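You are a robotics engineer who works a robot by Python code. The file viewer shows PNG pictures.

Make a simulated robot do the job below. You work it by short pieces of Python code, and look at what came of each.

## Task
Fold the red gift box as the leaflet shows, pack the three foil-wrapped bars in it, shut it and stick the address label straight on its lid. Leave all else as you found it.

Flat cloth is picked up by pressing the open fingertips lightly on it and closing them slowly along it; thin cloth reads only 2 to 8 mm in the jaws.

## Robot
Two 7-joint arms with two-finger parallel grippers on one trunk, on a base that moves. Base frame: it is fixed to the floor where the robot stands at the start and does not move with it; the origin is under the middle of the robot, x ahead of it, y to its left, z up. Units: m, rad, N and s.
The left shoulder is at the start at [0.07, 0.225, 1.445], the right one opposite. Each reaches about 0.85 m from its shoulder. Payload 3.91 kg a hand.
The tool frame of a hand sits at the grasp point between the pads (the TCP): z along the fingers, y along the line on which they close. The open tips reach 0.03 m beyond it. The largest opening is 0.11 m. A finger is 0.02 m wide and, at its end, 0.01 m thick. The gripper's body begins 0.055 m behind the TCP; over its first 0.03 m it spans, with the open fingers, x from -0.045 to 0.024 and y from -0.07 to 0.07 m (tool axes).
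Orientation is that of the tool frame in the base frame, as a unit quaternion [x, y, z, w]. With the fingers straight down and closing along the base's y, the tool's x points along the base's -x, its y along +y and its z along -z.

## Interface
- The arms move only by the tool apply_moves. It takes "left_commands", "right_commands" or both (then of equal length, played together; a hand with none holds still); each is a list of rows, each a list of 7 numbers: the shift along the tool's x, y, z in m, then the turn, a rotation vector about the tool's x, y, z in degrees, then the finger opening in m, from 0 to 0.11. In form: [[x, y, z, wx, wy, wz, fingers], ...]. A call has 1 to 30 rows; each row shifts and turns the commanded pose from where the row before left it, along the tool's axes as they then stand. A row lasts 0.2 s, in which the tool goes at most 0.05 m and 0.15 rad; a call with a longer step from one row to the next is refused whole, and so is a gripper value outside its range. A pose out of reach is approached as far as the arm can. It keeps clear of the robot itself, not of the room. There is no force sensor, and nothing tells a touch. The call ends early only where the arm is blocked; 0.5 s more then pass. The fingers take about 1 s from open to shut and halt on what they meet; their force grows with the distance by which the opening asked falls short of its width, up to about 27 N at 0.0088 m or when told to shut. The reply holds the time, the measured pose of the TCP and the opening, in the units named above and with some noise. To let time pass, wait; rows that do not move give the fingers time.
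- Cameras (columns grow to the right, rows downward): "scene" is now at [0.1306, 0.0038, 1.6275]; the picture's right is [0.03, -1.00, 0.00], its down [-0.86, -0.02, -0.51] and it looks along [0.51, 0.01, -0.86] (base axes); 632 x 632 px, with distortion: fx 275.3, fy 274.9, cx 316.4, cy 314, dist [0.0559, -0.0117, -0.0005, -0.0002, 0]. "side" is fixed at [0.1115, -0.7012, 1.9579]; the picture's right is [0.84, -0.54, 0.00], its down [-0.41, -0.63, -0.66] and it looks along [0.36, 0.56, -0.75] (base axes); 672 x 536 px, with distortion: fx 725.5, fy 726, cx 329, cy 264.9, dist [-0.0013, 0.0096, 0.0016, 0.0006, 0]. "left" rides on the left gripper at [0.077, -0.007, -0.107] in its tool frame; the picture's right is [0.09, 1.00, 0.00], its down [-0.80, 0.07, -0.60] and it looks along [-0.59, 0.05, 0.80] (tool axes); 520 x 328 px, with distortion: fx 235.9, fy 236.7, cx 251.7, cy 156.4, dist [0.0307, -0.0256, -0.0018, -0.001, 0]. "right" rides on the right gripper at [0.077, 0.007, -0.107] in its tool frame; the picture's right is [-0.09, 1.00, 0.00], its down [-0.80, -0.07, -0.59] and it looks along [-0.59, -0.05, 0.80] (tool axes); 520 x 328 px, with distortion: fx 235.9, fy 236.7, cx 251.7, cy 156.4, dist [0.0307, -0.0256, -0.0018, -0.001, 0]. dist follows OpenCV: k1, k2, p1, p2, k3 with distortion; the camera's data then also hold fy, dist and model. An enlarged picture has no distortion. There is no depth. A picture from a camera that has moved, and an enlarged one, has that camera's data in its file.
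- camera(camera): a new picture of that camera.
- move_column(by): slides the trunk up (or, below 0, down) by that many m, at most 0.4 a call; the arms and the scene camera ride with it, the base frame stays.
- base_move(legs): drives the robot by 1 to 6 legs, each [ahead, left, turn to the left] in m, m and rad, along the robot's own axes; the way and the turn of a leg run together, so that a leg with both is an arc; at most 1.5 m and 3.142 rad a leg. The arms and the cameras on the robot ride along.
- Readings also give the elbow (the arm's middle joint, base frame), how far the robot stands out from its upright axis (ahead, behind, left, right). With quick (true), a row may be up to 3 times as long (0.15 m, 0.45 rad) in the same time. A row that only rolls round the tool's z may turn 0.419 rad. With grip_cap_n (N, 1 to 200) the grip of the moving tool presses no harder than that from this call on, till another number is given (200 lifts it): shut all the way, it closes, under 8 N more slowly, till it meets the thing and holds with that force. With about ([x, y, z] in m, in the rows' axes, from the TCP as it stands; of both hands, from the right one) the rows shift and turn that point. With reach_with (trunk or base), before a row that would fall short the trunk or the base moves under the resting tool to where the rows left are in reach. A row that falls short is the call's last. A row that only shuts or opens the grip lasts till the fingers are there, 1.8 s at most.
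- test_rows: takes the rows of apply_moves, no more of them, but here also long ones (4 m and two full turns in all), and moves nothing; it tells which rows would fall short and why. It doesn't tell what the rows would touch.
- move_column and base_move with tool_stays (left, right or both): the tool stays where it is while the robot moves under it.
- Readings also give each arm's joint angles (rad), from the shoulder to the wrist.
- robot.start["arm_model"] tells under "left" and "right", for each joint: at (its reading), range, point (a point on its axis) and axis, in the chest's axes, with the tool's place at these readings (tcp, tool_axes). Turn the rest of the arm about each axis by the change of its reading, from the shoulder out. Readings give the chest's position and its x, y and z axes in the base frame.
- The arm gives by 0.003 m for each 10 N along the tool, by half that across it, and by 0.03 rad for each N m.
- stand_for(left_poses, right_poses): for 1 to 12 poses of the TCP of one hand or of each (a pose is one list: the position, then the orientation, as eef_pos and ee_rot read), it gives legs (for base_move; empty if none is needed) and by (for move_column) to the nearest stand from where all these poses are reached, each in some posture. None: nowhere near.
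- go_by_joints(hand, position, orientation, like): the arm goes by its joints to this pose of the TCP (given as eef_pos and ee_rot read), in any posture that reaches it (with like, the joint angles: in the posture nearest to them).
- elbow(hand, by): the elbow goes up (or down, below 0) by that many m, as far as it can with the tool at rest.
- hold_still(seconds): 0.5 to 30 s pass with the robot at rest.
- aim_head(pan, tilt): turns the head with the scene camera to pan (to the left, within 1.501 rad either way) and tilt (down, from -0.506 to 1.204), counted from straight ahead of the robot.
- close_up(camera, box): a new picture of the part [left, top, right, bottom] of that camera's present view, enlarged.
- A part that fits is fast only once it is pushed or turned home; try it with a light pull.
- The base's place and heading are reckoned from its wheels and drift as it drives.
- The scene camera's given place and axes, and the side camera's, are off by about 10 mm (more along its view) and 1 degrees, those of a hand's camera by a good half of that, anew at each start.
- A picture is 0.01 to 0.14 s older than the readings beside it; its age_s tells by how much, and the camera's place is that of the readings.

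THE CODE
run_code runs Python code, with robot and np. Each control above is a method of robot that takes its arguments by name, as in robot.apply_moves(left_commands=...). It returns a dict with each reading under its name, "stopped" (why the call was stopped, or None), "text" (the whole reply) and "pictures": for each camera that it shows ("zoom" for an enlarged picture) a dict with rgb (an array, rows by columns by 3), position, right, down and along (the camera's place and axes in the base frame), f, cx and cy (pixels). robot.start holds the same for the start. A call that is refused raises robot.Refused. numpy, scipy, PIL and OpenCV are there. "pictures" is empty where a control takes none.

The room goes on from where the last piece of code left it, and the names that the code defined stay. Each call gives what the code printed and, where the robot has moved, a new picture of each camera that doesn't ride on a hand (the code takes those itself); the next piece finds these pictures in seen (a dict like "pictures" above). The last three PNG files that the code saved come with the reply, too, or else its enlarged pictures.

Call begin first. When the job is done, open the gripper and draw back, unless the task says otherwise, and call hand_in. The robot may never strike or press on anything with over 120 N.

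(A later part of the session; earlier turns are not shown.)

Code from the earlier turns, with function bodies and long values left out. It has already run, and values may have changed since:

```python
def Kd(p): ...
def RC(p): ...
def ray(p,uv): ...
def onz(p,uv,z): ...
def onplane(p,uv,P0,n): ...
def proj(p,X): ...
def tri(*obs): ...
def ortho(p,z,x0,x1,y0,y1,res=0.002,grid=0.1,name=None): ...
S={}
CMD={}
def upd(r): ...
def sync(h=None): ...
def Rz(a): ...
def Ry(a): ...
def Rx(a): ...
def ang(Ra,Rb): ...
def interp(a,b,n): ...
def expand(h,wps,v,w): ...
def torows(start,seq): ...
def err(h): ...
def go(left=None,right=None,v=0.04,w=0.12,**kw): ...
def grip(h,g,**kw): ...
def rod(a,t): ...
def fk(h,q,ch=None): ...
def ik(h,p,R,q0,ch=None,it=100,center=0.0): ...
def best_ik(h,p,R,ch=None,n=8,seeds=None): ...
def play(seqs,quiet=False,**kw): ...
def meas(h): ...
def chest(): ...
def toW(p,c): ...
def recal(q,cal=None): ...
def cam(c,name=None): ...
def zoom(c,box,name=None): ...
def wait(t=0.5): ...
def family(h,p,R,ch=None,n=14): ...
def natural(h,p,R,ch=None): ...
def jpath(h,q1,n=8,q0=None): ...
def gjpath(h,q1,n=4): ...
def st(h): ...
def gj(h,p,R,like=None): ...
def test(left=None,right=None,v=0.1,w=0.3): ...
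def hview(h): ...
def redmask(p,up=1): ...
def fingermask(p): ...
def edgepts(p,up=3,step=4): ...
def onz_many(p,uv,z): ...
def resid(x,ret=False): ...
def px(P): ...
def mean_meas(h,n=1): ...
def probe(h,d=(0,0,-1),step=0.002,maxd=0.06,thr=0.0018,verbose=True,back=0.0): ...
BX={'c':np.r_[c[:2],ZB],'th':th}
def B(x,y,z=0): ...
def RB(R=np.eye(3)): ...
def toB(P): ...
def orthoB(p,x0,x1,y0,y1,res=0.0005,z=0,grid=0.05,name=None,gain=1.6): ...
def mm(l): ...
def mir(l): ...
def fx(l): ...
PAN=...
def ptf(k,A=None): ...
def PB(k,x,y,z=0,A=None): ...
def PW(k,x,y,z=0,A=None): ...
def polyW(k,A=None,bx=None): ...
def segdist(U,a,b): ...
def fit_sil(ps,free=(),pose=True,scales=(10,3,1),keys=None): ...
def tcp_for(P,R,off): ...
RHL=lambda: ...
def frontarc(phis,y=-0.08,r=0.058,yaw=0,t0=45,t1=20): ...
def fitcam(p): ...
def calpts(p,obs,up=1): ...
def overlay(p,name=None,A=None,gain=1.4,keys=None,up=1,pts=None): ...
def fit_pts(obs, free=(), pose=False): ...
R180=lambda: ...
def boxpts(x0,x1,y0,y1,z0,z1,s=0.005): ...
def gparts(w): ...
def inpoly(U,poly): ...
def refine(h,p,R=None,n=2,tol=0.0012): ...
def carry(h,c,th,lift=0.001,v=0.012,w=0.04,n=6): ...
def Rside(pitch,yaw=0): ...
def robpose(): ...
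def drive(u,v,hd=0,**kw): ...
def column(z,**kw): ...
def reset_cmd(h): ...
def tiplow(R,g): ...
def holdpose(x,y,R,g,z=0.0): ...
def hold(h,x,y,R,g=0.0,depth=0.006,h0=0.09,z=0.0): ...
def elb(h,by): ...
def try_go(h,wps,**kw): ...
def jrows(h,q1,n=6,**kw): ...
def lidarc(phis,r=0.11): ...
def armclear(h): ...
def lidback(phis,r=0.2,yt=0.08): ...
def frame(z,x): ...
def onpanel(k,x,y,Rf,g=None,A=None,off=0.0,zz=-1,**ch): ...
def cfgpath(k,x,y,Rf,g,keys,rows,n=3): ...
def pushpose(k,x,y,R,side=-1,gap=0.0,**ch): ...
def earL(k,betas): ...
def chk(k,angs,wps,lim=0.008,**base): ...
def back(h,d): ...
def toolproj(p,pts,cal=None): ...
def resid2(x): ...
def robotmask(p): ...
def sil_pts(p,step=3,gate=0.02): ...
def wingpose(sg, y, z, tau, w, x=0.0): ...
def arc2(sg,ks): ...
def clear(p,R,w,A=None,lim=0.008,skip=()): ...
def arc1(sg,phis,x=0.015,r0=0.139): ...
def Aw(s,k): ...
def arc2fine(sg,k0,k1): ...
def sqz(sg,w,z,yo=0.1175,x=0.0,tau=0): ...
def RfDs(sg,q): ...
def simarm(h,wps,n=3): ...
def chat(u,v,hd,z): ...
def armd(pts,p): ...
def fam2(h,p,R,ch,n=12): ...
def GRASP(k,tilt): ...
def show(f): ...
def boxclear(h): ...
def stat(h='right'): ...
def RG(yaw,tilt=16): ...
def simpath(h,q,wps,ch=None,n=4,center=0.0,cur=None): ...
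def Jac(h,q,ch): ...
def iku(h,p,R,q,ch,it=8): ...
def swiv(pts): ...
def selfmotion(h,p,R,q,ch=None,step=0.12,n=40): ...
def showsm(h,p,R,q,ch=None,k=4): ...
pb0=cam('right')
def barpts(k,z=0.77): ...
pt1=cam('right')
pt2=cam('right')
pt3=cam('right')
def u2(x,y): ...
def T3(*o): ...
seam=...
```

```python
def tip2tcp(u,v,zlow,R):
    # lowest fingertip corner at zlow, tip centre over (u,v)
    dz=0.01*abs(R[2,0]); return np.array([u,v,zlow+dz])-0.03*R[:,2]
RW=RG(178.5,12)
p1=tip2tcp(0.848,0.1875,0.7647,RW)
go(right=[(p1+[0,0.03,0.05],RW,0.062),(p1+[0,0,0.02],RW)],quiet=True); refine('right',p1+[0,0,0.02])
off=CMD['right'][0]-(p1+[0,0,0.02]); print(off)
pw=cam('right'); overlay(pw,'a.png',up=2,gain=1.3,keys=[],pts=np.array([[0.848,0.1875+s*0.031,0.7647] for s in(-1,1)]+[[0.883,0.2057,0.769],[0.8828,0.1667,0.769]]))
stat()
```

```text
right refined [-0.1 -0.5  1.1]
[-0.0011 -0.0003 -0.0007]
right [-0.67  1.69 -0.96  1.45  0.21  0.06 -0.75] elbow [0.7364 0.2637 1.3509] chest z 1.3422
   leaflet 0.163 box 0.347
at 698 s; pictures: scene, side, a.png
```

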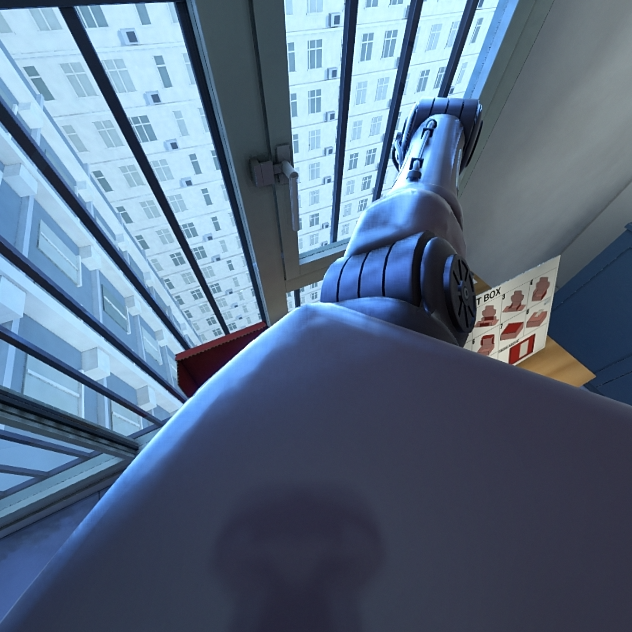

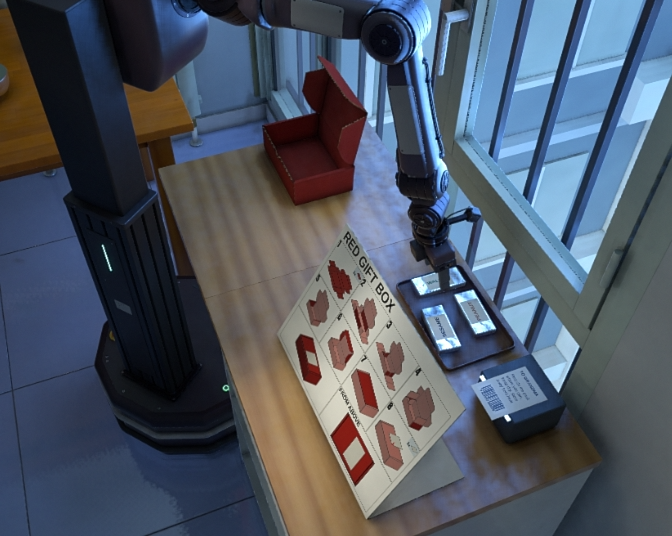

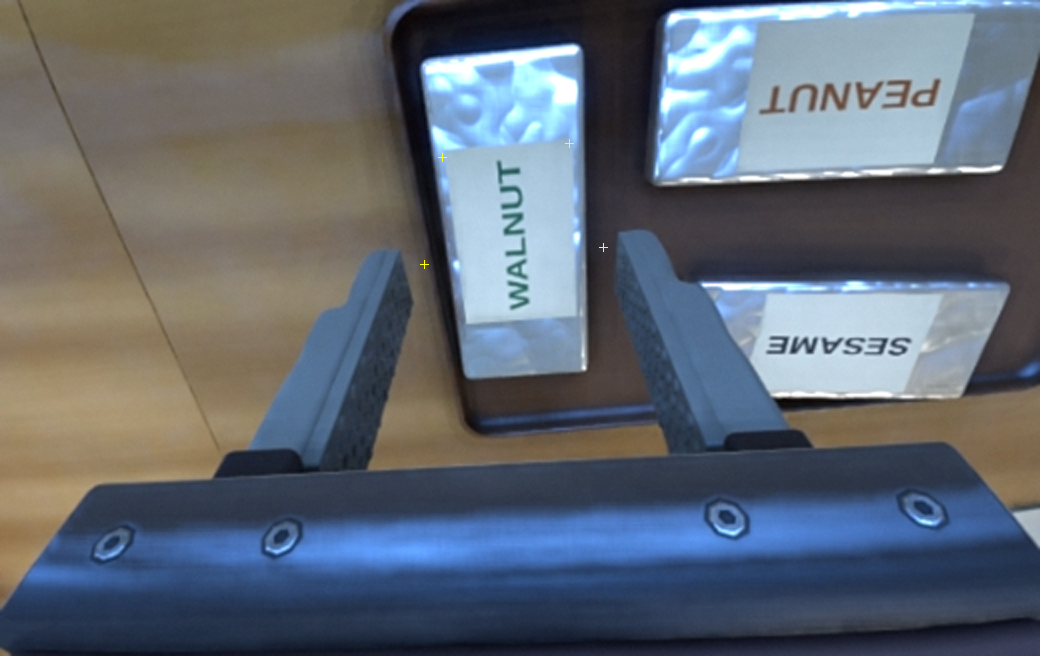

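```python
go(right=[(p1+off,RW)],v=0.01); 
grip('right',0.051)
go(right=[(p1+off+[0,-0.016,0],RW)],v=0.004)
pw=cam('right'); overlay(pw,'a.png',up=2,gain=1.6,keys=[])
ortho(pw,0.769,0.77,0.935,0.09,0.26,res=0.0003,grid=0.02,name='b.png');
```

```text
right pos [0.8411 0.1879 0.7953] err mm [ 0.5  0.5 -0.2] deg [-0.   0.1  0.3] w 0.0619 t 698.3
right pos [0.841  0.1876 0.7955] err mm [0.3 0.2 0. ] deg [-0.   0.1  0.3] w 0.0507 t 699.1
right pos [0.8417 0.1726 0.7971] err mm [1.1 1.2 1.6] deg [-0.1  0.2  0.2] w 0.0507 t 700.8
at 701 s; pictures: scene, side, a.png, b.png
```

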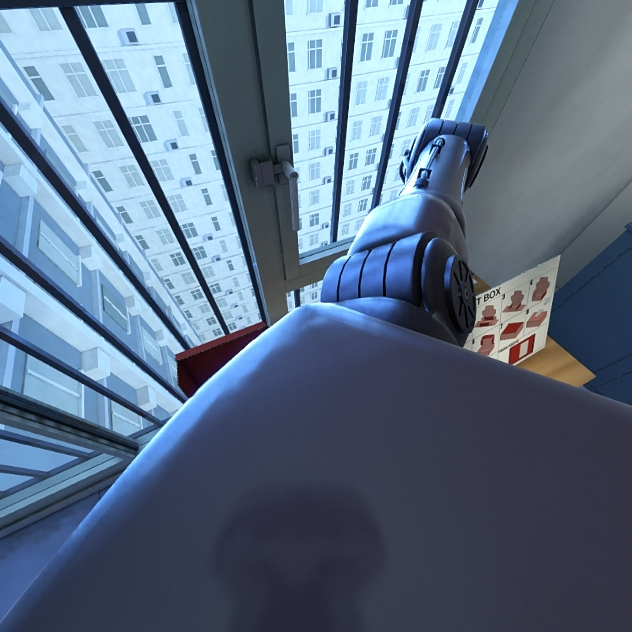

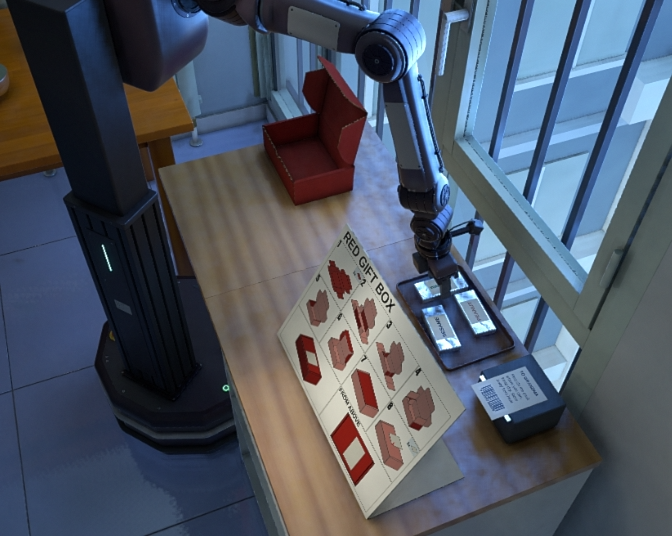

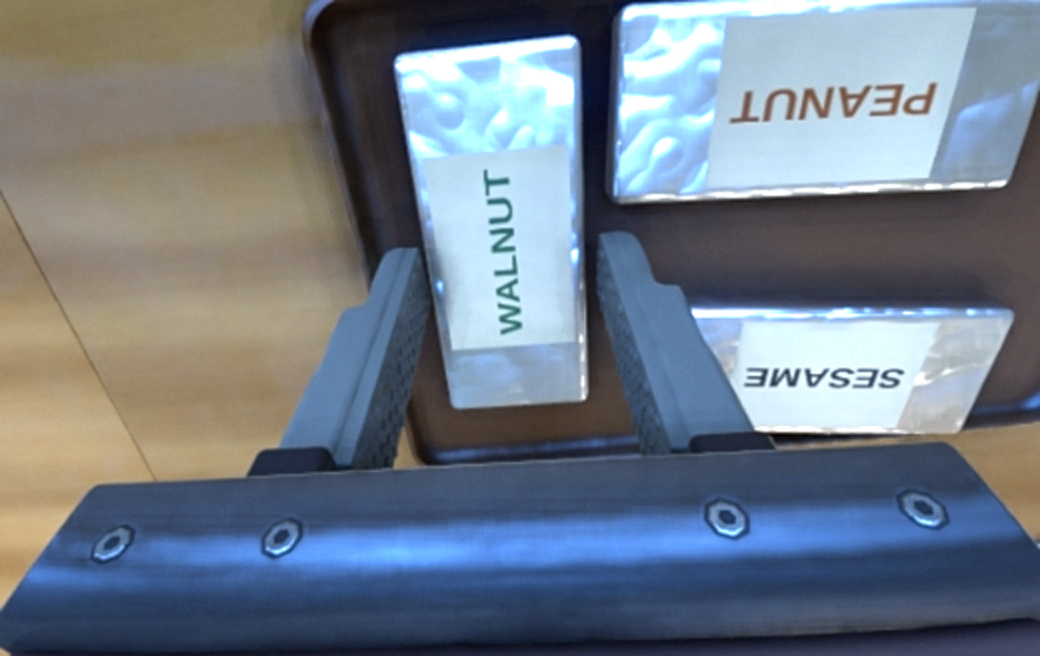

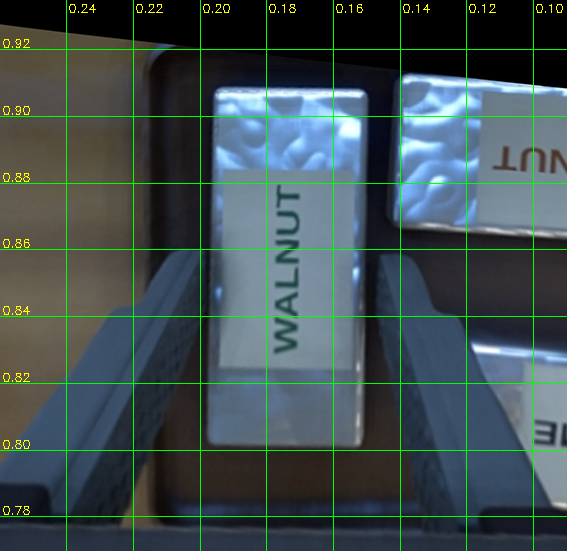

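```python
p2=tip2tcp(0.836,0.1738,0.7647,RW); go(right=[(p2+off,RW,0.0545)],v=0.01)
p3=tip2tcp(0.836,0.1738,0.7585,RW); go(right=[(p3+off,RW)],v=0.005)
grip('right',0.0,grip_cap_n=16); print(S['right_gripper_width'])
pgW=meas('right')
go(right=[(p3+off+[0,0,0.03],RW)],v=0.015); go(right=[(np.array([0.82,0.22,0.875]),RG(180,12))])
pw=cam('right'); overlay(pw,'a.png',up=2,gain=1.3,keys=[]); stat()
```

```text
right pos [0.8306 0.1745 0.7964] err mm [1.9 0.8 0.9] deg [-0.   0.3  0.2] w 0.054 t 701.7
right pos [0.8303 0.1739 0.7901] err mm [1.6 0.2 0.8] deg [-0.   0.3  0.2] w 0.054 t 702.5
right pos [0.8305 0.1739 0.7902] err mm [1.8 0.2 0.9] deg [-0.2 -0.   0.2] w 0.0477 t 703.5
0.0477
right pos [0.8305 0.1738 0.8202] err mm [1.9 0.1 0.9] deg [-0.2  0.1  0.2] w 0.0477 t 704.4
right pos [0.8195 0.2223 0.8761] err mm [-0.5  2.3  1.1] deg [-0.   0.1  0.1] w 0.0477 t 705.7
right [-0.68  1.95 -1.09  1.74  0.36 -0.04 -0.66] elbow [0.7628 0.3029 1.4112] chest z 1.3419
   leaflet 0.162 box 0.33
at 706 s; pictures: scene, side, a.png
```

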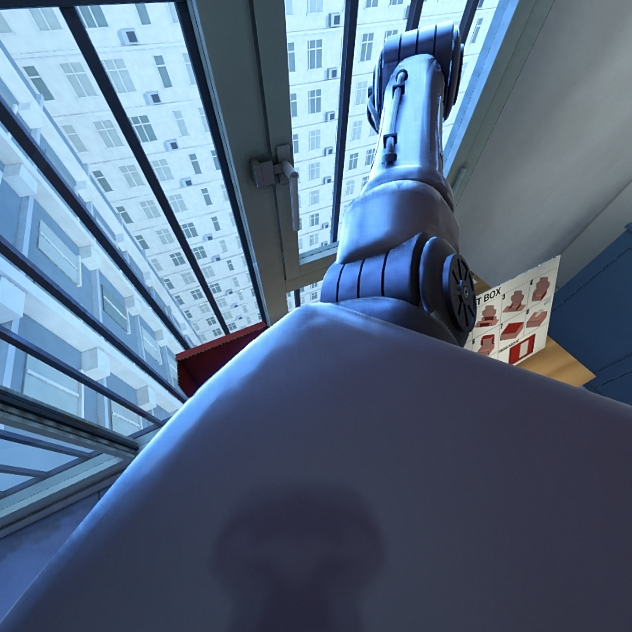

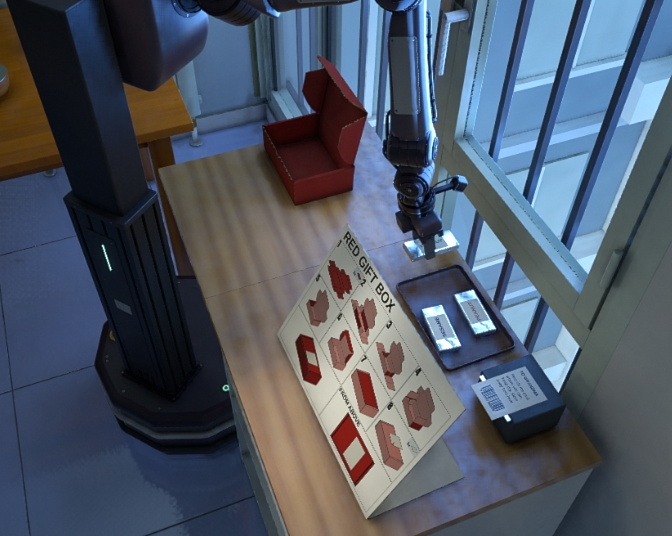

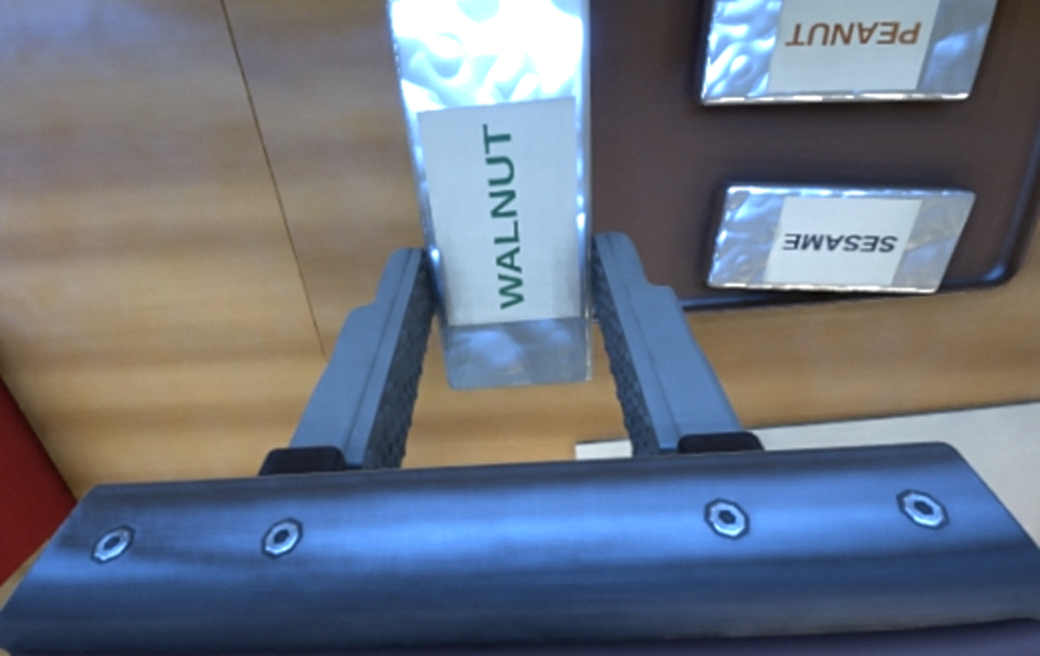

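```python
BXside=dict(c=BX['c'].copy(),th=BX['th'])
BX['c']=BX['c']+[0.009,0.007,0]
def held(pg,c,a):
    p,R=pg; Q=boxpts(-0.054,0.054,-0.024,0.024,-0.0075,0.0075,0.004); return ((Q@Rz(a).T+c)-p)@R
HB=held(pgW,np.array([0.855,0.174,0.7615]),-1.5)
def clearQ(Pw,lim=0.02,A=None):
    Pb=toB(Pw); out={}
    for k in PAN:
        Rk,tk=ptf(k,A); L=(Pb-tk)@Rk; dz=np.abs(L[:,2]+0.001); m=dz<lim+0.001
        if not m.any(): continue
        poly=mm(PAN[k][3])[:,:2]; U=L[m,:2]; d=segdist(U,poly,np.roll(poly,1,0)); d[inpoly(U,poly)]=0
        d=np.hypot(d,np.maximum(dz[m]-0.001,0)).min()
        if d<lim: out['bar:'+k]=int(round(d*1000))
    return out
def chkbar(p,R,g=0.048,lim=0.015): 
    o=clear(p,R,g,lim=lim); o.update(clearQ(HB@R.T+p,lim)); return o
Rb=RG(180,12)
for Y in (-0.17,-0.12,-0.06,0.063):
    print(Y,chkbar(B(-0.085,Y,0.135),Rb,lim=0.03))
for X,Z in ((-0.06,0.13),(-0.035,0.118),(-0.025,0.10),(-0.018,0.08),(-0.014,0.05),(-0.014,0.037)):
    print(X,Z,chkbar(B(X,0.063,Z),Rb))
for w_ in [(np.array([0.76,0.35,0.885]),Rb),(np.array([0.66,0.42,0.888]),Rb),(B(-0.085,-0.14,0.135),Rb)]:
    go(right=[w_],quiet=True); stat()
```

```text
-0.17 {}
-0.12 {'bar:F': 29, 'bar:oR': 29, 'bar:sR': 28, 'bar:iR': 29}
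-0.06 {'bar:F': 29}
0.063 {'bar:F': 29}
-0.06 0.13 {}
-0.035 0.118 {'bar:F': 15}
-0.025 0.1 {'f-:eFL': 14, 'f-:sL': 13, 'f-:iL': 12, 'cam:tuck': 14}
-0.018 0.08 {'f-:eFL': 13, 'f-:oL': 14, 'f-:sL': 9, 'f-:iL': 10}
-0.014 0.05 {'f-:eFL': 7, 'f-:oL': 12, 'f-:sL': 6, 'f-:iL': 5, 'bar:base': 14, 'bar:K': 10}
-0.014 0.037 {'f+:base': 6, 'f+:table': 8, 'f-:base': 6, 'f-:eFL': 7, 'f-:oL': 12, 'f-:sL': 6, 'f-:iL': 5, 'f-:table': 8, 'body:F': 15, 'body:sL': 15, 'bar:base': 1, 'bar:K': 8}
right [-0.63  2.02 -0.93  2.14  0.17 -0.39 -0.66] elbow [0.7651 0.3157 1.4269] chest z 1.3397
   leaflet 0.193 box 0.23
right [-0.66  1.82 -0.89  2.38  0.18 -0.77 -0.83] elbow [0.7563 0.2837 1.3788] chest z 1.3402
   leaflet 0.23 box 0.229
right [-0.49  1.43 -0.67  2.42 -0.46 -1.06 -0.62] elbow [0.7085 0.2437 1.2848] chest z 1.3402
   leaflet 0.257 box 0.205
at 710 s; pictures: scene, side
```

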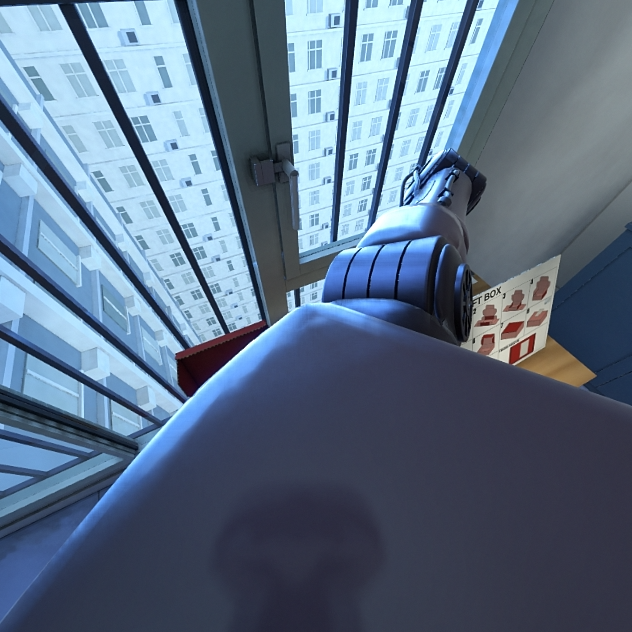

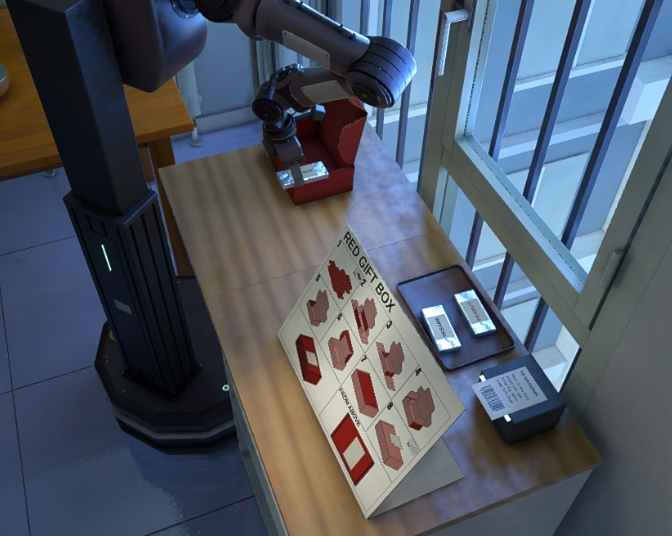

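```python
for w_ in [(B(-0.08,-0.07,0.135),Rb),(B(-0.06,0.0,0.13),Rb)]:
    go(right=[w_],quiet=True); stat()
pb1=cam('right')
go(right=[(B(-0.06,0.06,0.13),Rb)],quiet=True); stat()
pb2=cam('right')
fit_sil([pb0,pb1,pb2],scales=(6,3,1.5))
overlay(pb0,'a.png',up=2);overlay(pb1,'b.png',up=2);overlay(pb2,'c.png',up=2);
```

```text
right [-0.36  0.83 -0.42  2.29 -1.38 -1.26 -0.27] elbow [0.6246 0.276  1.1399] chest z 1.3412
   leaflet 0.153 box 0.162
right [-0.41  0.27 -0.13  2.15 -1.32 -1.55 -0.88] elbow [0.5022 0.3574 1.0678] chest z 1.3392
   leaflet 0.221 box 0.139
right [-0.27  0.17 -0.26  2.02 -1.21 -1.66 -0.94] elbow [0.5097 0.4088 1.0535] chest z 1.3396
   leaflet 0.254 box 0.139
box [0.7245 0.6481 0.7525] -0.15 {} med 1.67
at 714 s; pictures: scene, side, a.png, b.png, c.png
```

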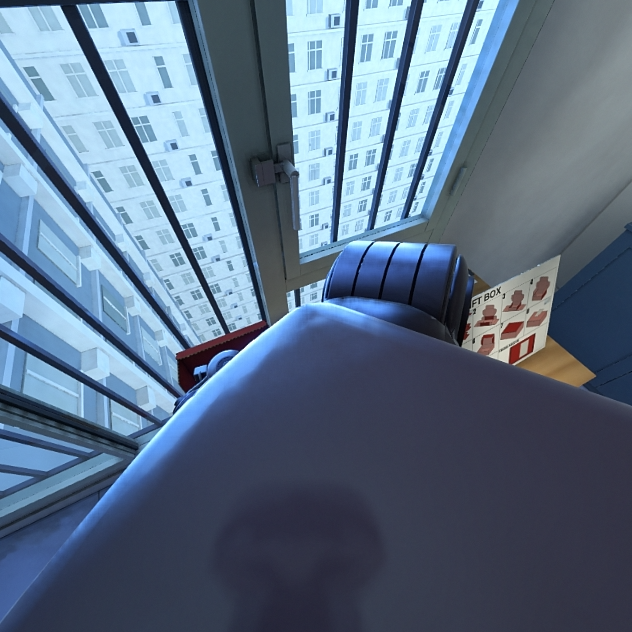

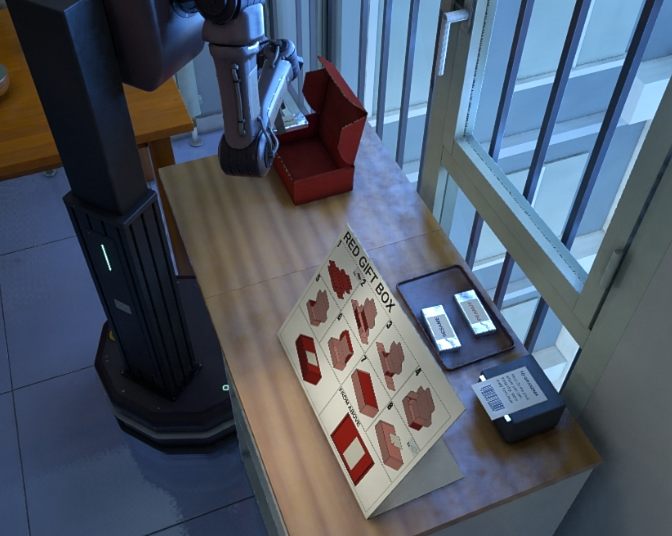

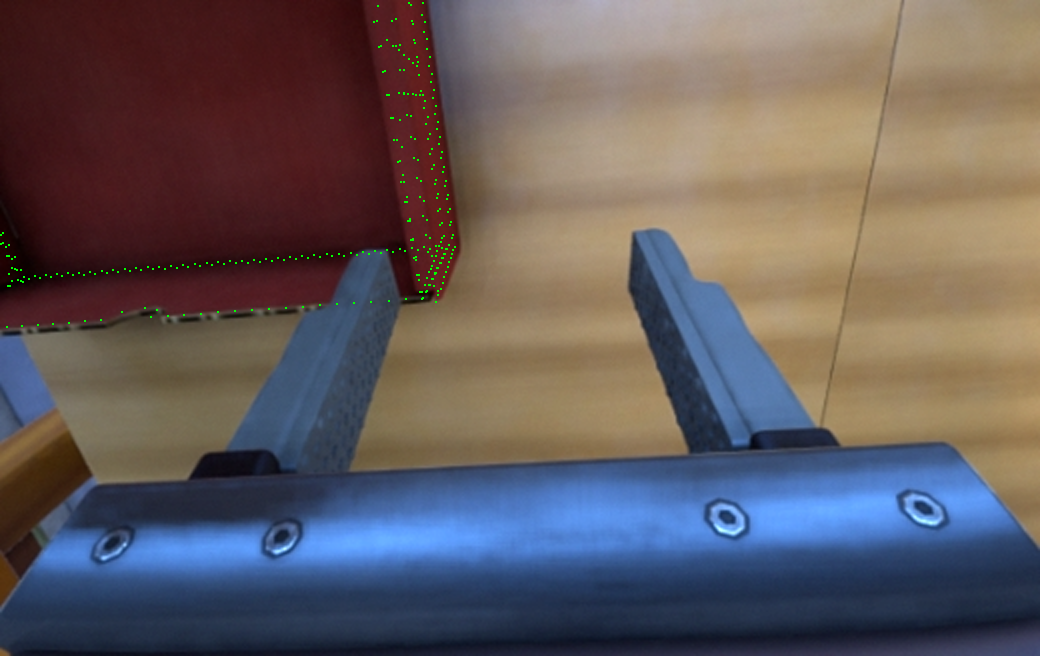

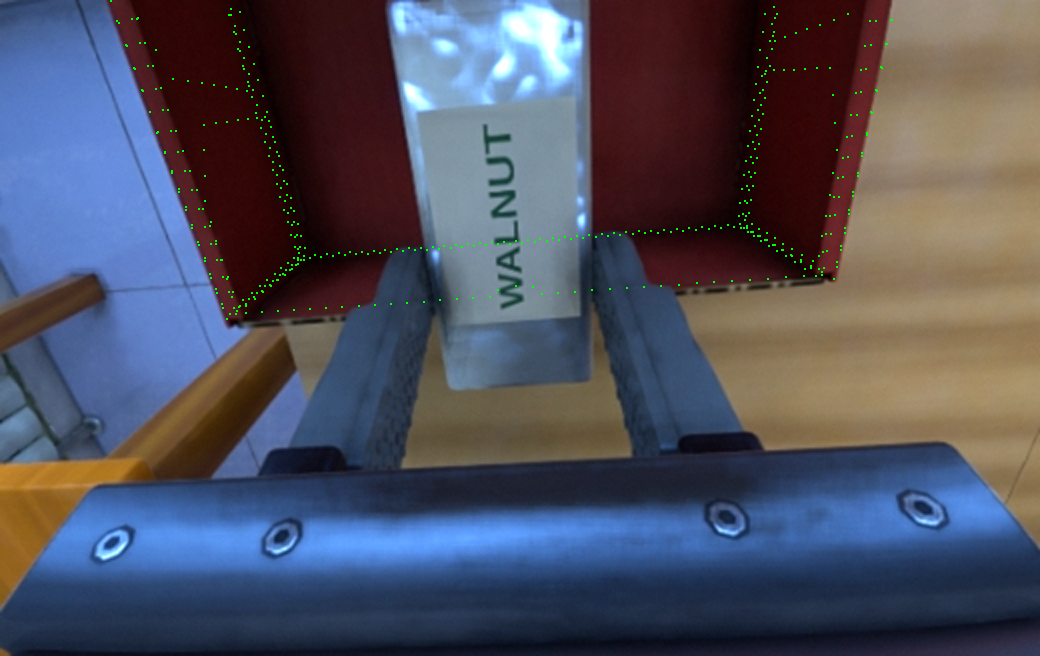

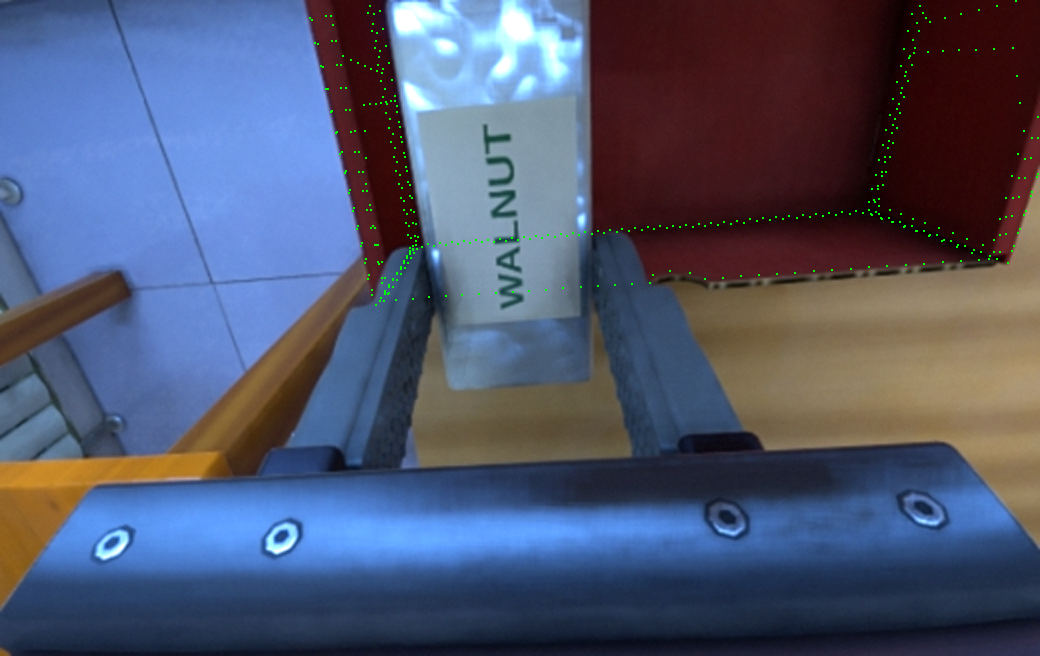

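```python
def place(Y,gopen=0.054,shift=0.0):
    Rb=RB(RG(180,12))
    go(right=[(B(-0.06,Y,0.13),Rb),(B(-0.037,Y,0.118),Rb),(B(-0.026,Y,0.10),Rb),(B(-0.018,Y,0.08),Rb),(B(-0.015,Y,0.05),Rb)],v=0.015,quiet=True)
    refine('right',B(-0.015,Y,0.05)); o=CMD['right'][0]-B(-0.015,Y,0.05)
    go(right=[(B(-0.015,Y,0.0365)+o,Rb)],v=0.005)
    go(right=[(B(-0.015,Y+shift,0.0365)+o,Rb,gopen)]); wait(0.5)
    go(right=[(B(-0.015,Y+shift,0.06)+o,Rb)],v=0.01,quiet=True)
    go(right=[(B(-0.02,Y+shift,0.085),Rb),(B(-0.04,Y*0.8,0.11),Rb)],v=0.02,quiet=True)
place(0.063,shift=-0.001); stat()
pb3=cam('right'); overlay(pb3,'a.png',up=2);
```

```text
right refined [ 0.5  0.1 -0.6]
right pos [0.7108 0.7105 0.7885] err mm [1.2 0.6 0.6] deg [0.1 0.  0.2] w 0.0477 t 718.3
right pos [0.7107 0.7077 0.7892] err mm [ 1.1 -1.1  1.3] deg [-0.  -0.   0.3] w 0.0546 t 719.3
right [-0.2   0.28 -0.28  1.95 -1.25 -1.55 -0.85] elbow [0.5475 0.3946 1.0534] chest z 1.34
   leaflet 0.231 box 0.11
at 722 s; pictures: scene, side, a.png
```

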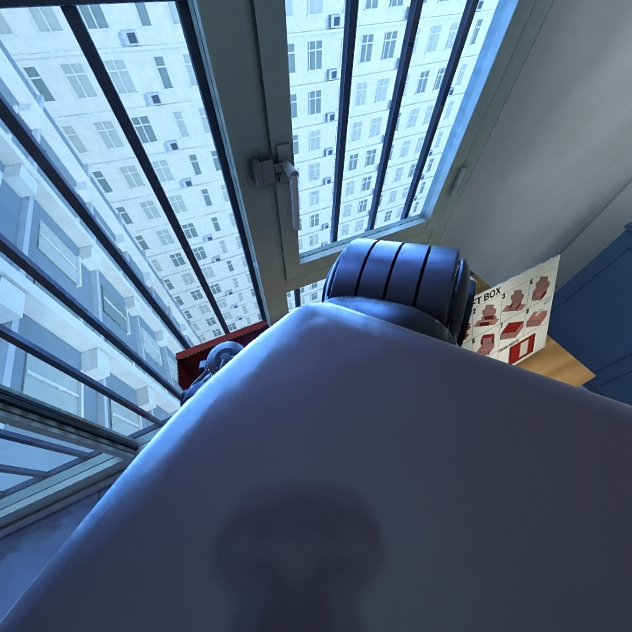

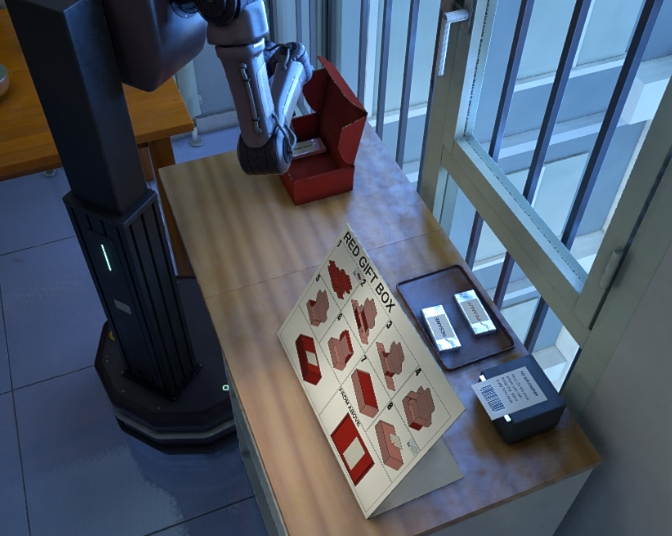

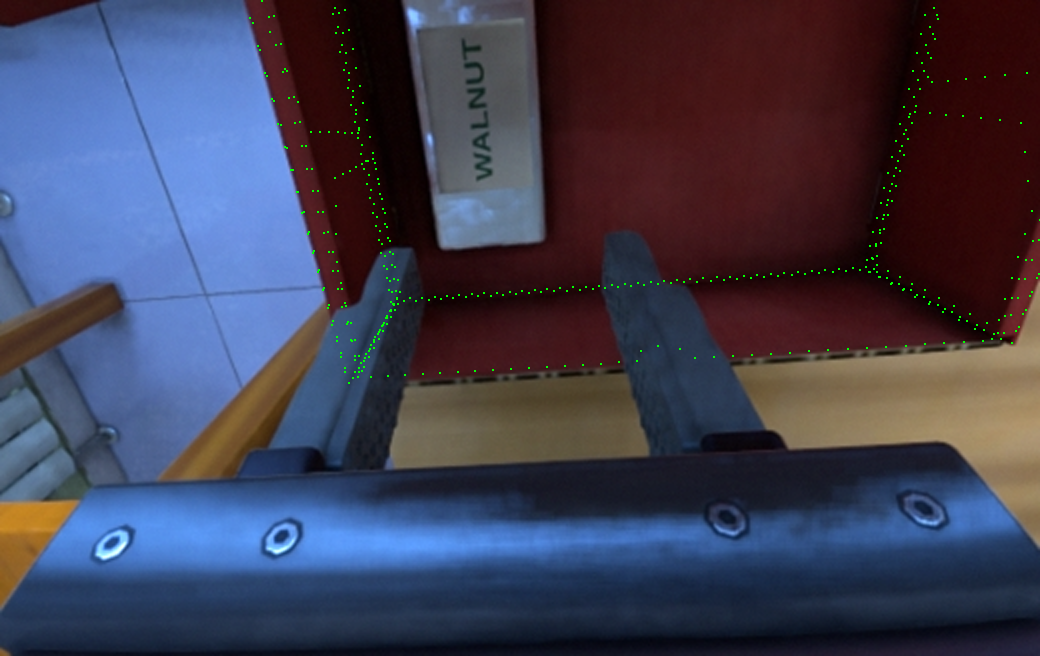

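```python
def tohub():
    Rb=RG(180,12)
    y0=toB(CMD['right'][0])[1]
    for w_ in [(B(-0.06,y0,0.13),Rb,0.062),(B(-0.08,min(y0,-0.07),0.135),Rb),(B(-0.085,-0.14,0.135),Rb)]:
        go(right=[w_],quiet=True); stat()
    ez=S['right_elbow'][2]
    if ez<1.27: elb('right',1.295-ez); stat()
    assert S['right_elbow'][2]>1.26
    for w_ in [(np.array([0.66,0.42,0.885]),Rb),(np.array([0.76,0.35,0.88]),Rb)]:
        go(right=[w_],quiet=True); stat()
    assert S['right_elbow'][2]>1.3
tohub()
RP=RG(86.3,12)
go(right=[(np.array([0.82,0.24,0.875]),RG(135,12))],quiet=True); stat()
go(right=[(np.array([0.875,0.125,0.85]),RP)],quiet=True); stat()
pp0=cam('right'); overlay(pp0,'a.png',up=2,keys=[])
ortho(pp0,0.769,0.76,0.94,-0.02,0.2,res=0.0003,grid=0.02,name='b.png');
```

```text
right [-0.29  0.18 -0.23  2.05 -1.2  -1.65 -0.97] elbow [0.5101 0.3961 1.0513] chest z 1.3408
   leaflet 0.249 box 0.139
right [-0.6   0.72 -0.2   2.32 -1.09 -1.31 -0.74] elbow [0.5666 0.2578 1.14  ] chest z 1.3392
   leaflet 0.152 box 0.17
right [-0.85  1.35 -0.31  2.41 -0.42 -1.06 -0.75] elbow [0.6832 0.228  1.2808] chest z 1.3395
   leaflet 0.243 box 0.207
right [-0.87  1.86 -0.72  2.38  0.23 -0.77 -0.8 ] elbow [0.7652 0.2952 1.3758] chest z 1.3411
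   leaflet 0.23 box 0.229
right [-0.77  2.05 -0.84  2.14  0.22 -0.4  -0.62] elbow [0.7802 0.33   1.4189] chest z 1.3411
   leaflet 0.193 box 0.228
right [-0.64  1.99 -0.95  1.83  0.04 -0.13  0.16] elbow [0.766  0.3123 1.4193] chest z 1.341
   leaflet 0.186 box 0.292
right [-0.54  1.69 -0.85  1.24 -0.35  0.28  0.7 ] elbow [0.7402 0.2646 1.3552] chest z 1.341
   leaflet 0.25 box 0.379
at 733 s; pictures: scene, side, a.png, b.png
```

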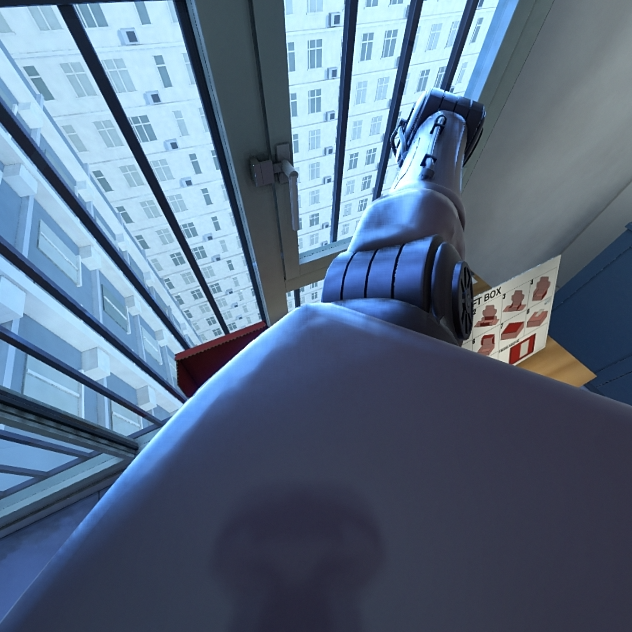

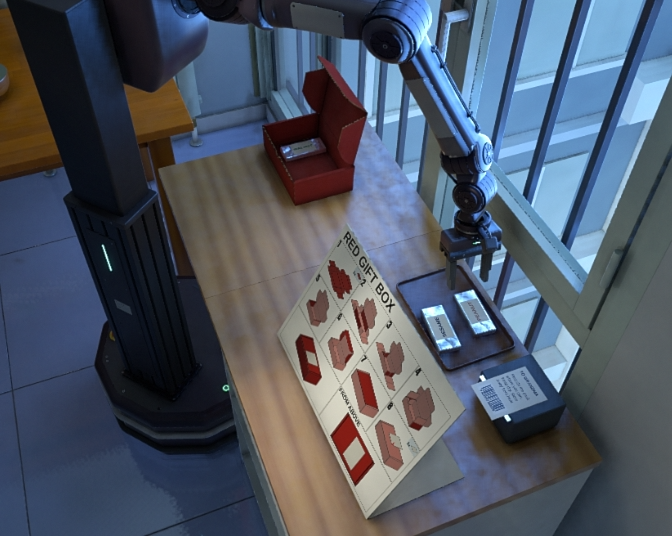

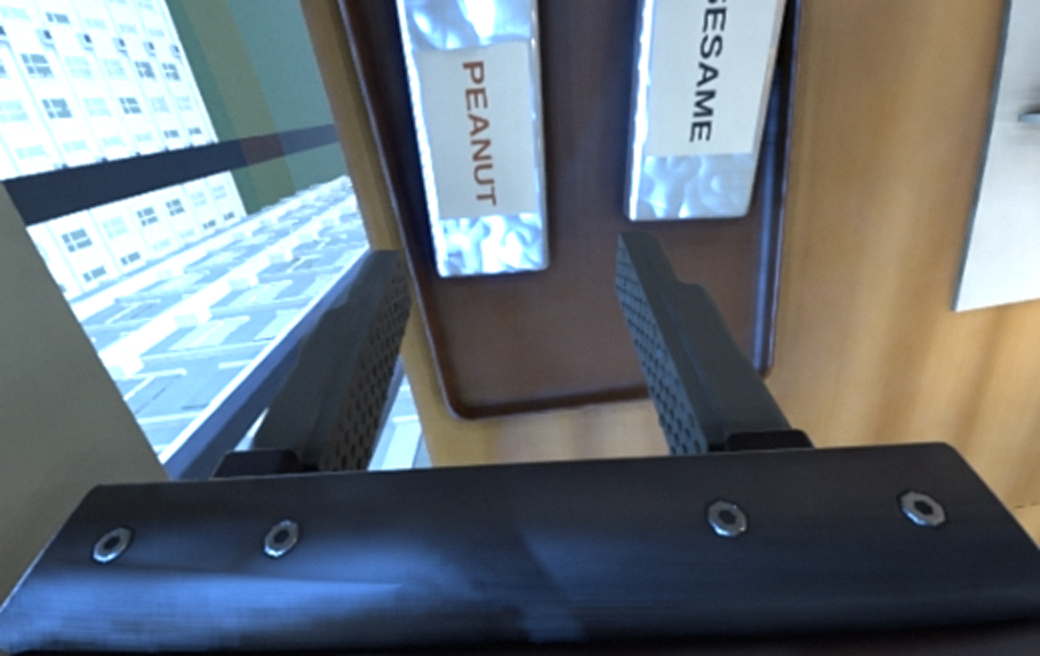

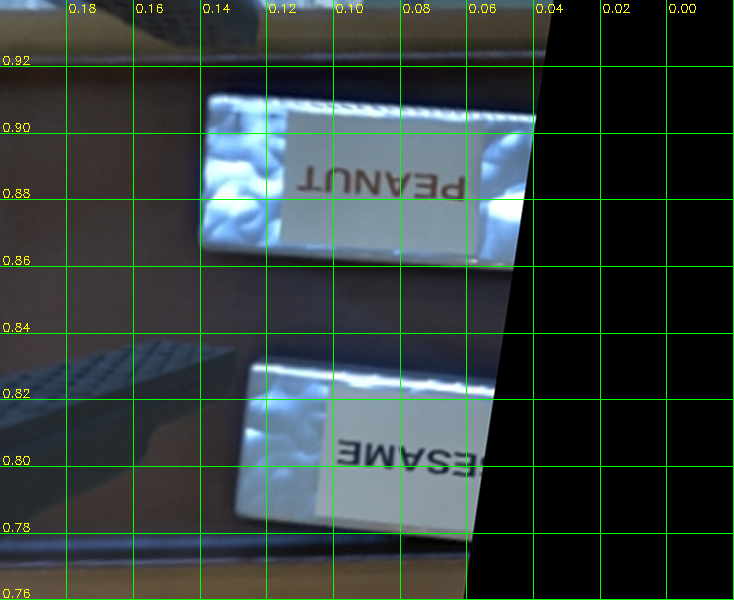

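```python
def slide(c,yaw,shift,along=-0.005):
    R=RG(yaw,12); ax=R[:,0].copy(); ax[2]=0; ax/=np.linalg.norm(ax)   # toward the camera side
    t=np.array(c)+along*ax[:2]; p1=tip2tcp(t[0],t[1],0.7645,R)
    go(right=[(p1+[0,0,0.02],R,0.062)],quiet=True); refine('right',p1+[0,0,0.02]); o=CMD['right'][0]-(p1+[0,0,0.02])
    go(right=[(p1+o,R)],v=0.01); grip('right',0.051)
    s=np.r_[shift,0]; s=s*(1+0.0025/np.linalg.norm(s))
    go(right=[(p1+o+s,R)],v=0.004); return o
offP=slide((0.885,0.085),86.3,(-0.009,0.0006))
pw=cam('right'); overlay(pw,'a.png',up=2,gain=1.4,keys=[])
ortho(pw,0.769,0.76,0.94,-0.02,0.2,res=0.0003,grid=0.02,name='b.png'); stat()
```

```text
right refined [-0.2  0.  -0.6]
right pos [0.8853 0.0968 0.7956] err mm [2.4 0.9 2.4] deg [-0.   0.1  0.2] w 0.0626 t 735.8
right pos [0.8855 0.0967 0.7956] err mm [2.6 0.9 2.4] deg [-0.1  0.2  0.1] w 0.0513 t 736.9
right pos [0.8723 0.098  0.7962] err mm [0.8 1.4 3. ] deg [-0.1  0.   0.2] w 0.0513 t 737.9
right [-0.42  1.39 -0.72  0.91 -0.55  0.24  0.38] elbow [0.7075 0.2474 1.2734] chest z 1.3398
   leaflet 0.212 box 0.379
at 738 s; pictures: scene, side, a.png, b.png
```

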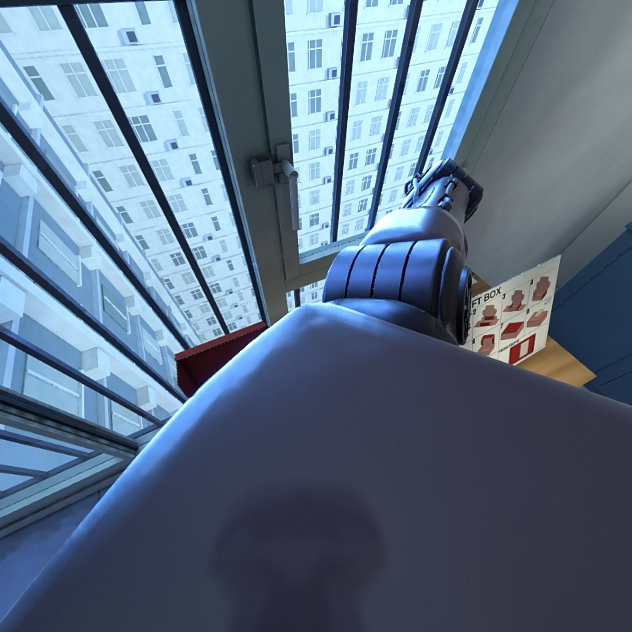

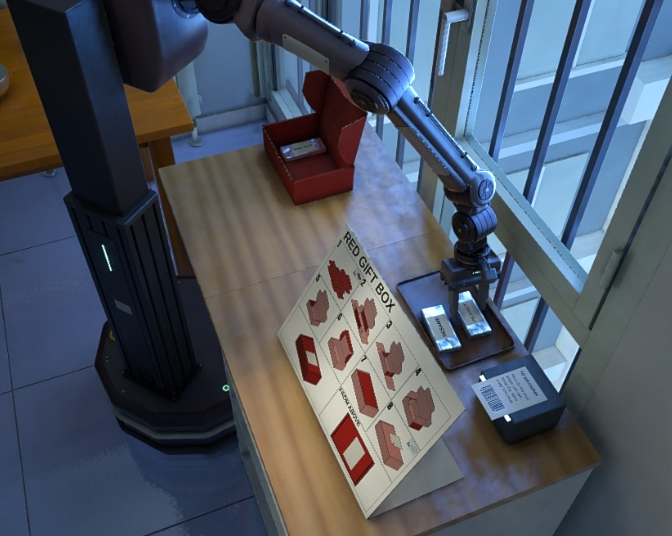

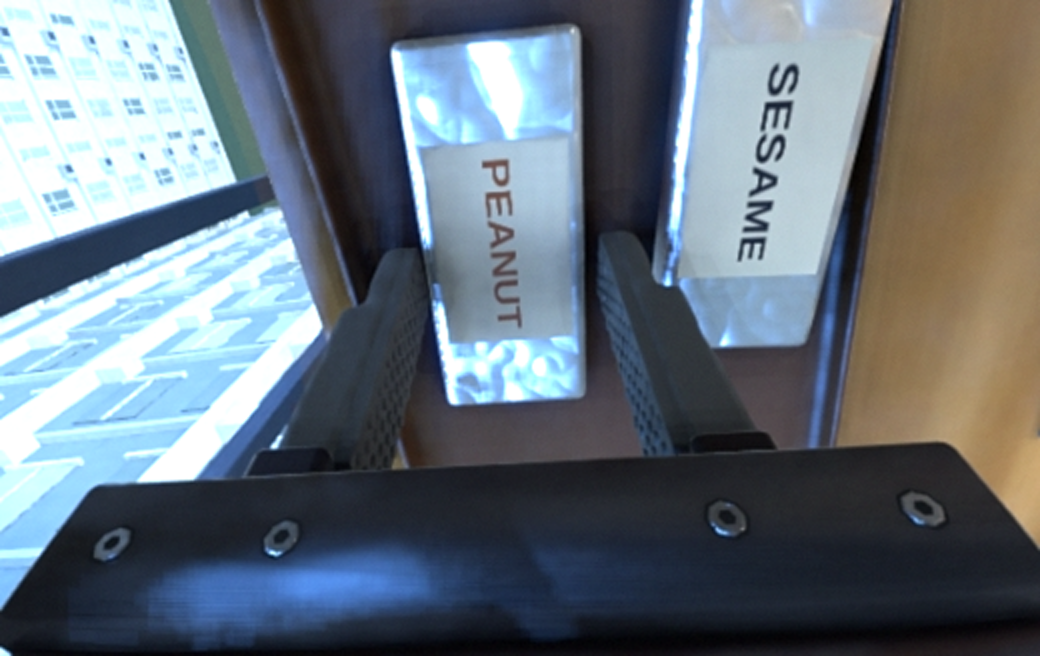

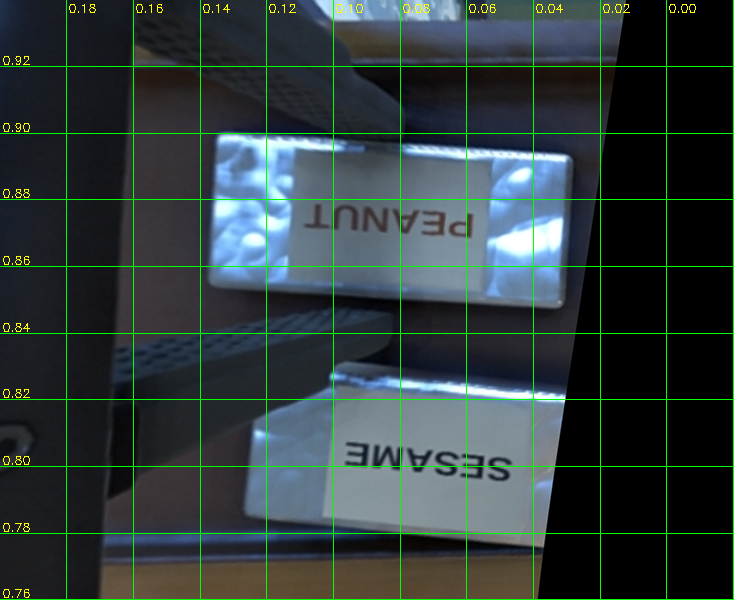

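```python
def pick(c,yaw,o):
    R=RG(yaw,12); ax=R[:,0].copy(); ax[2]=0; ax/=np.linalg.norm(ax); t=np.array(c)-0.019*ax[:2]
    go(right=[(tip2tcp(t[0],t[1],0.7645,R)+o,R,0.055)],v=0.01,quiet=True)
    p3=tip2tcp(t[0],t[1],0.759,R); go(right=[(p3+o,R)],v=0.005)
    grip('right',0.0,grip_cap_n=16); pg=meas('right')
    go(right=[(p3+o+[0,0,0.03],R)],v=0.015,quiet=True); go(right=[(p3+o+[0,0.02,0.075],R)],quiet=True); return pg
def tobox():
    Rb=RG(180,12)
    for w_ in [(np.array([0.82,0.24,0.88]),RG(135,12)),(np.array([0.76,0.35,0.885]),Rb),(np.array([0.66,0.42,0.888]),Rb),(B(-0.085,-0.14,0.135),Rb),(B(-0.08,-0.07,0.135),Rb)]:
        go(right=[w_],quiet=True); stat(); assert armclear('right')>0.11
pgP=pick((0.8735,0.083),86.5,offP); print(pgP[0])
pw=cam('right'); overlay(pw,'a.png',up=2,gain=1.4,keys=[])
assert 0.044<S['right_gripper_width']<0.05
tobox()
pw=cam('right'); overlay(pw,'b.png',up=2,gain=1.4);
```

```text
right pos [0.8733 0.1083 0.7889] err mm [1.  0.4 1.2] deg [-0.1  0.2  0. ] w 0.0554 t 739.4
right pos [0.8737 0.1083 0.7896] err mm [1.4 0.4 1.9] deg [-0.1  0.2 -0.1] w 0.0475 t 740.4
[0.8737 0.1083 0.7896]
right [-0.76  2.05 -0.9   1.85  0.1  -0.14  0.22] elbow [0.7768 0.3315 1.4239] chest z 1.3415
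   leaflet 0.187 box 0.292
right [-0.81  2.11 -0.84  2.16  0.28 -0.4  -0.59] elbow [0.7826 0.3474 1.4281] chest z 1.3393
   leaflet 0.194 box 0.231
right [-0.81  1.87 -0.77  2.39  0.22 -0.77 -0.8 ] elbow [0.7648 0.2945 1.3797] chest z 1.3391
   leaflet 0.231 box 0.229
right [-0.65  1.41 -0.51  2.42 -0.44 -1.05 -0.66] elbow [0.7027 0.2419 1.2827] chest z 1.3374
   leaflet 0.252 box 0.204
right [-0.46  0.76 -0.29  2.3  -1.35 -1.29 -0.42] elbow [0.597  0.2738 1.1361] chest z 1.3401
   leaflet 0.147 box 0.162
at 750 s; pictures: scene, side, a.png, b.png
```

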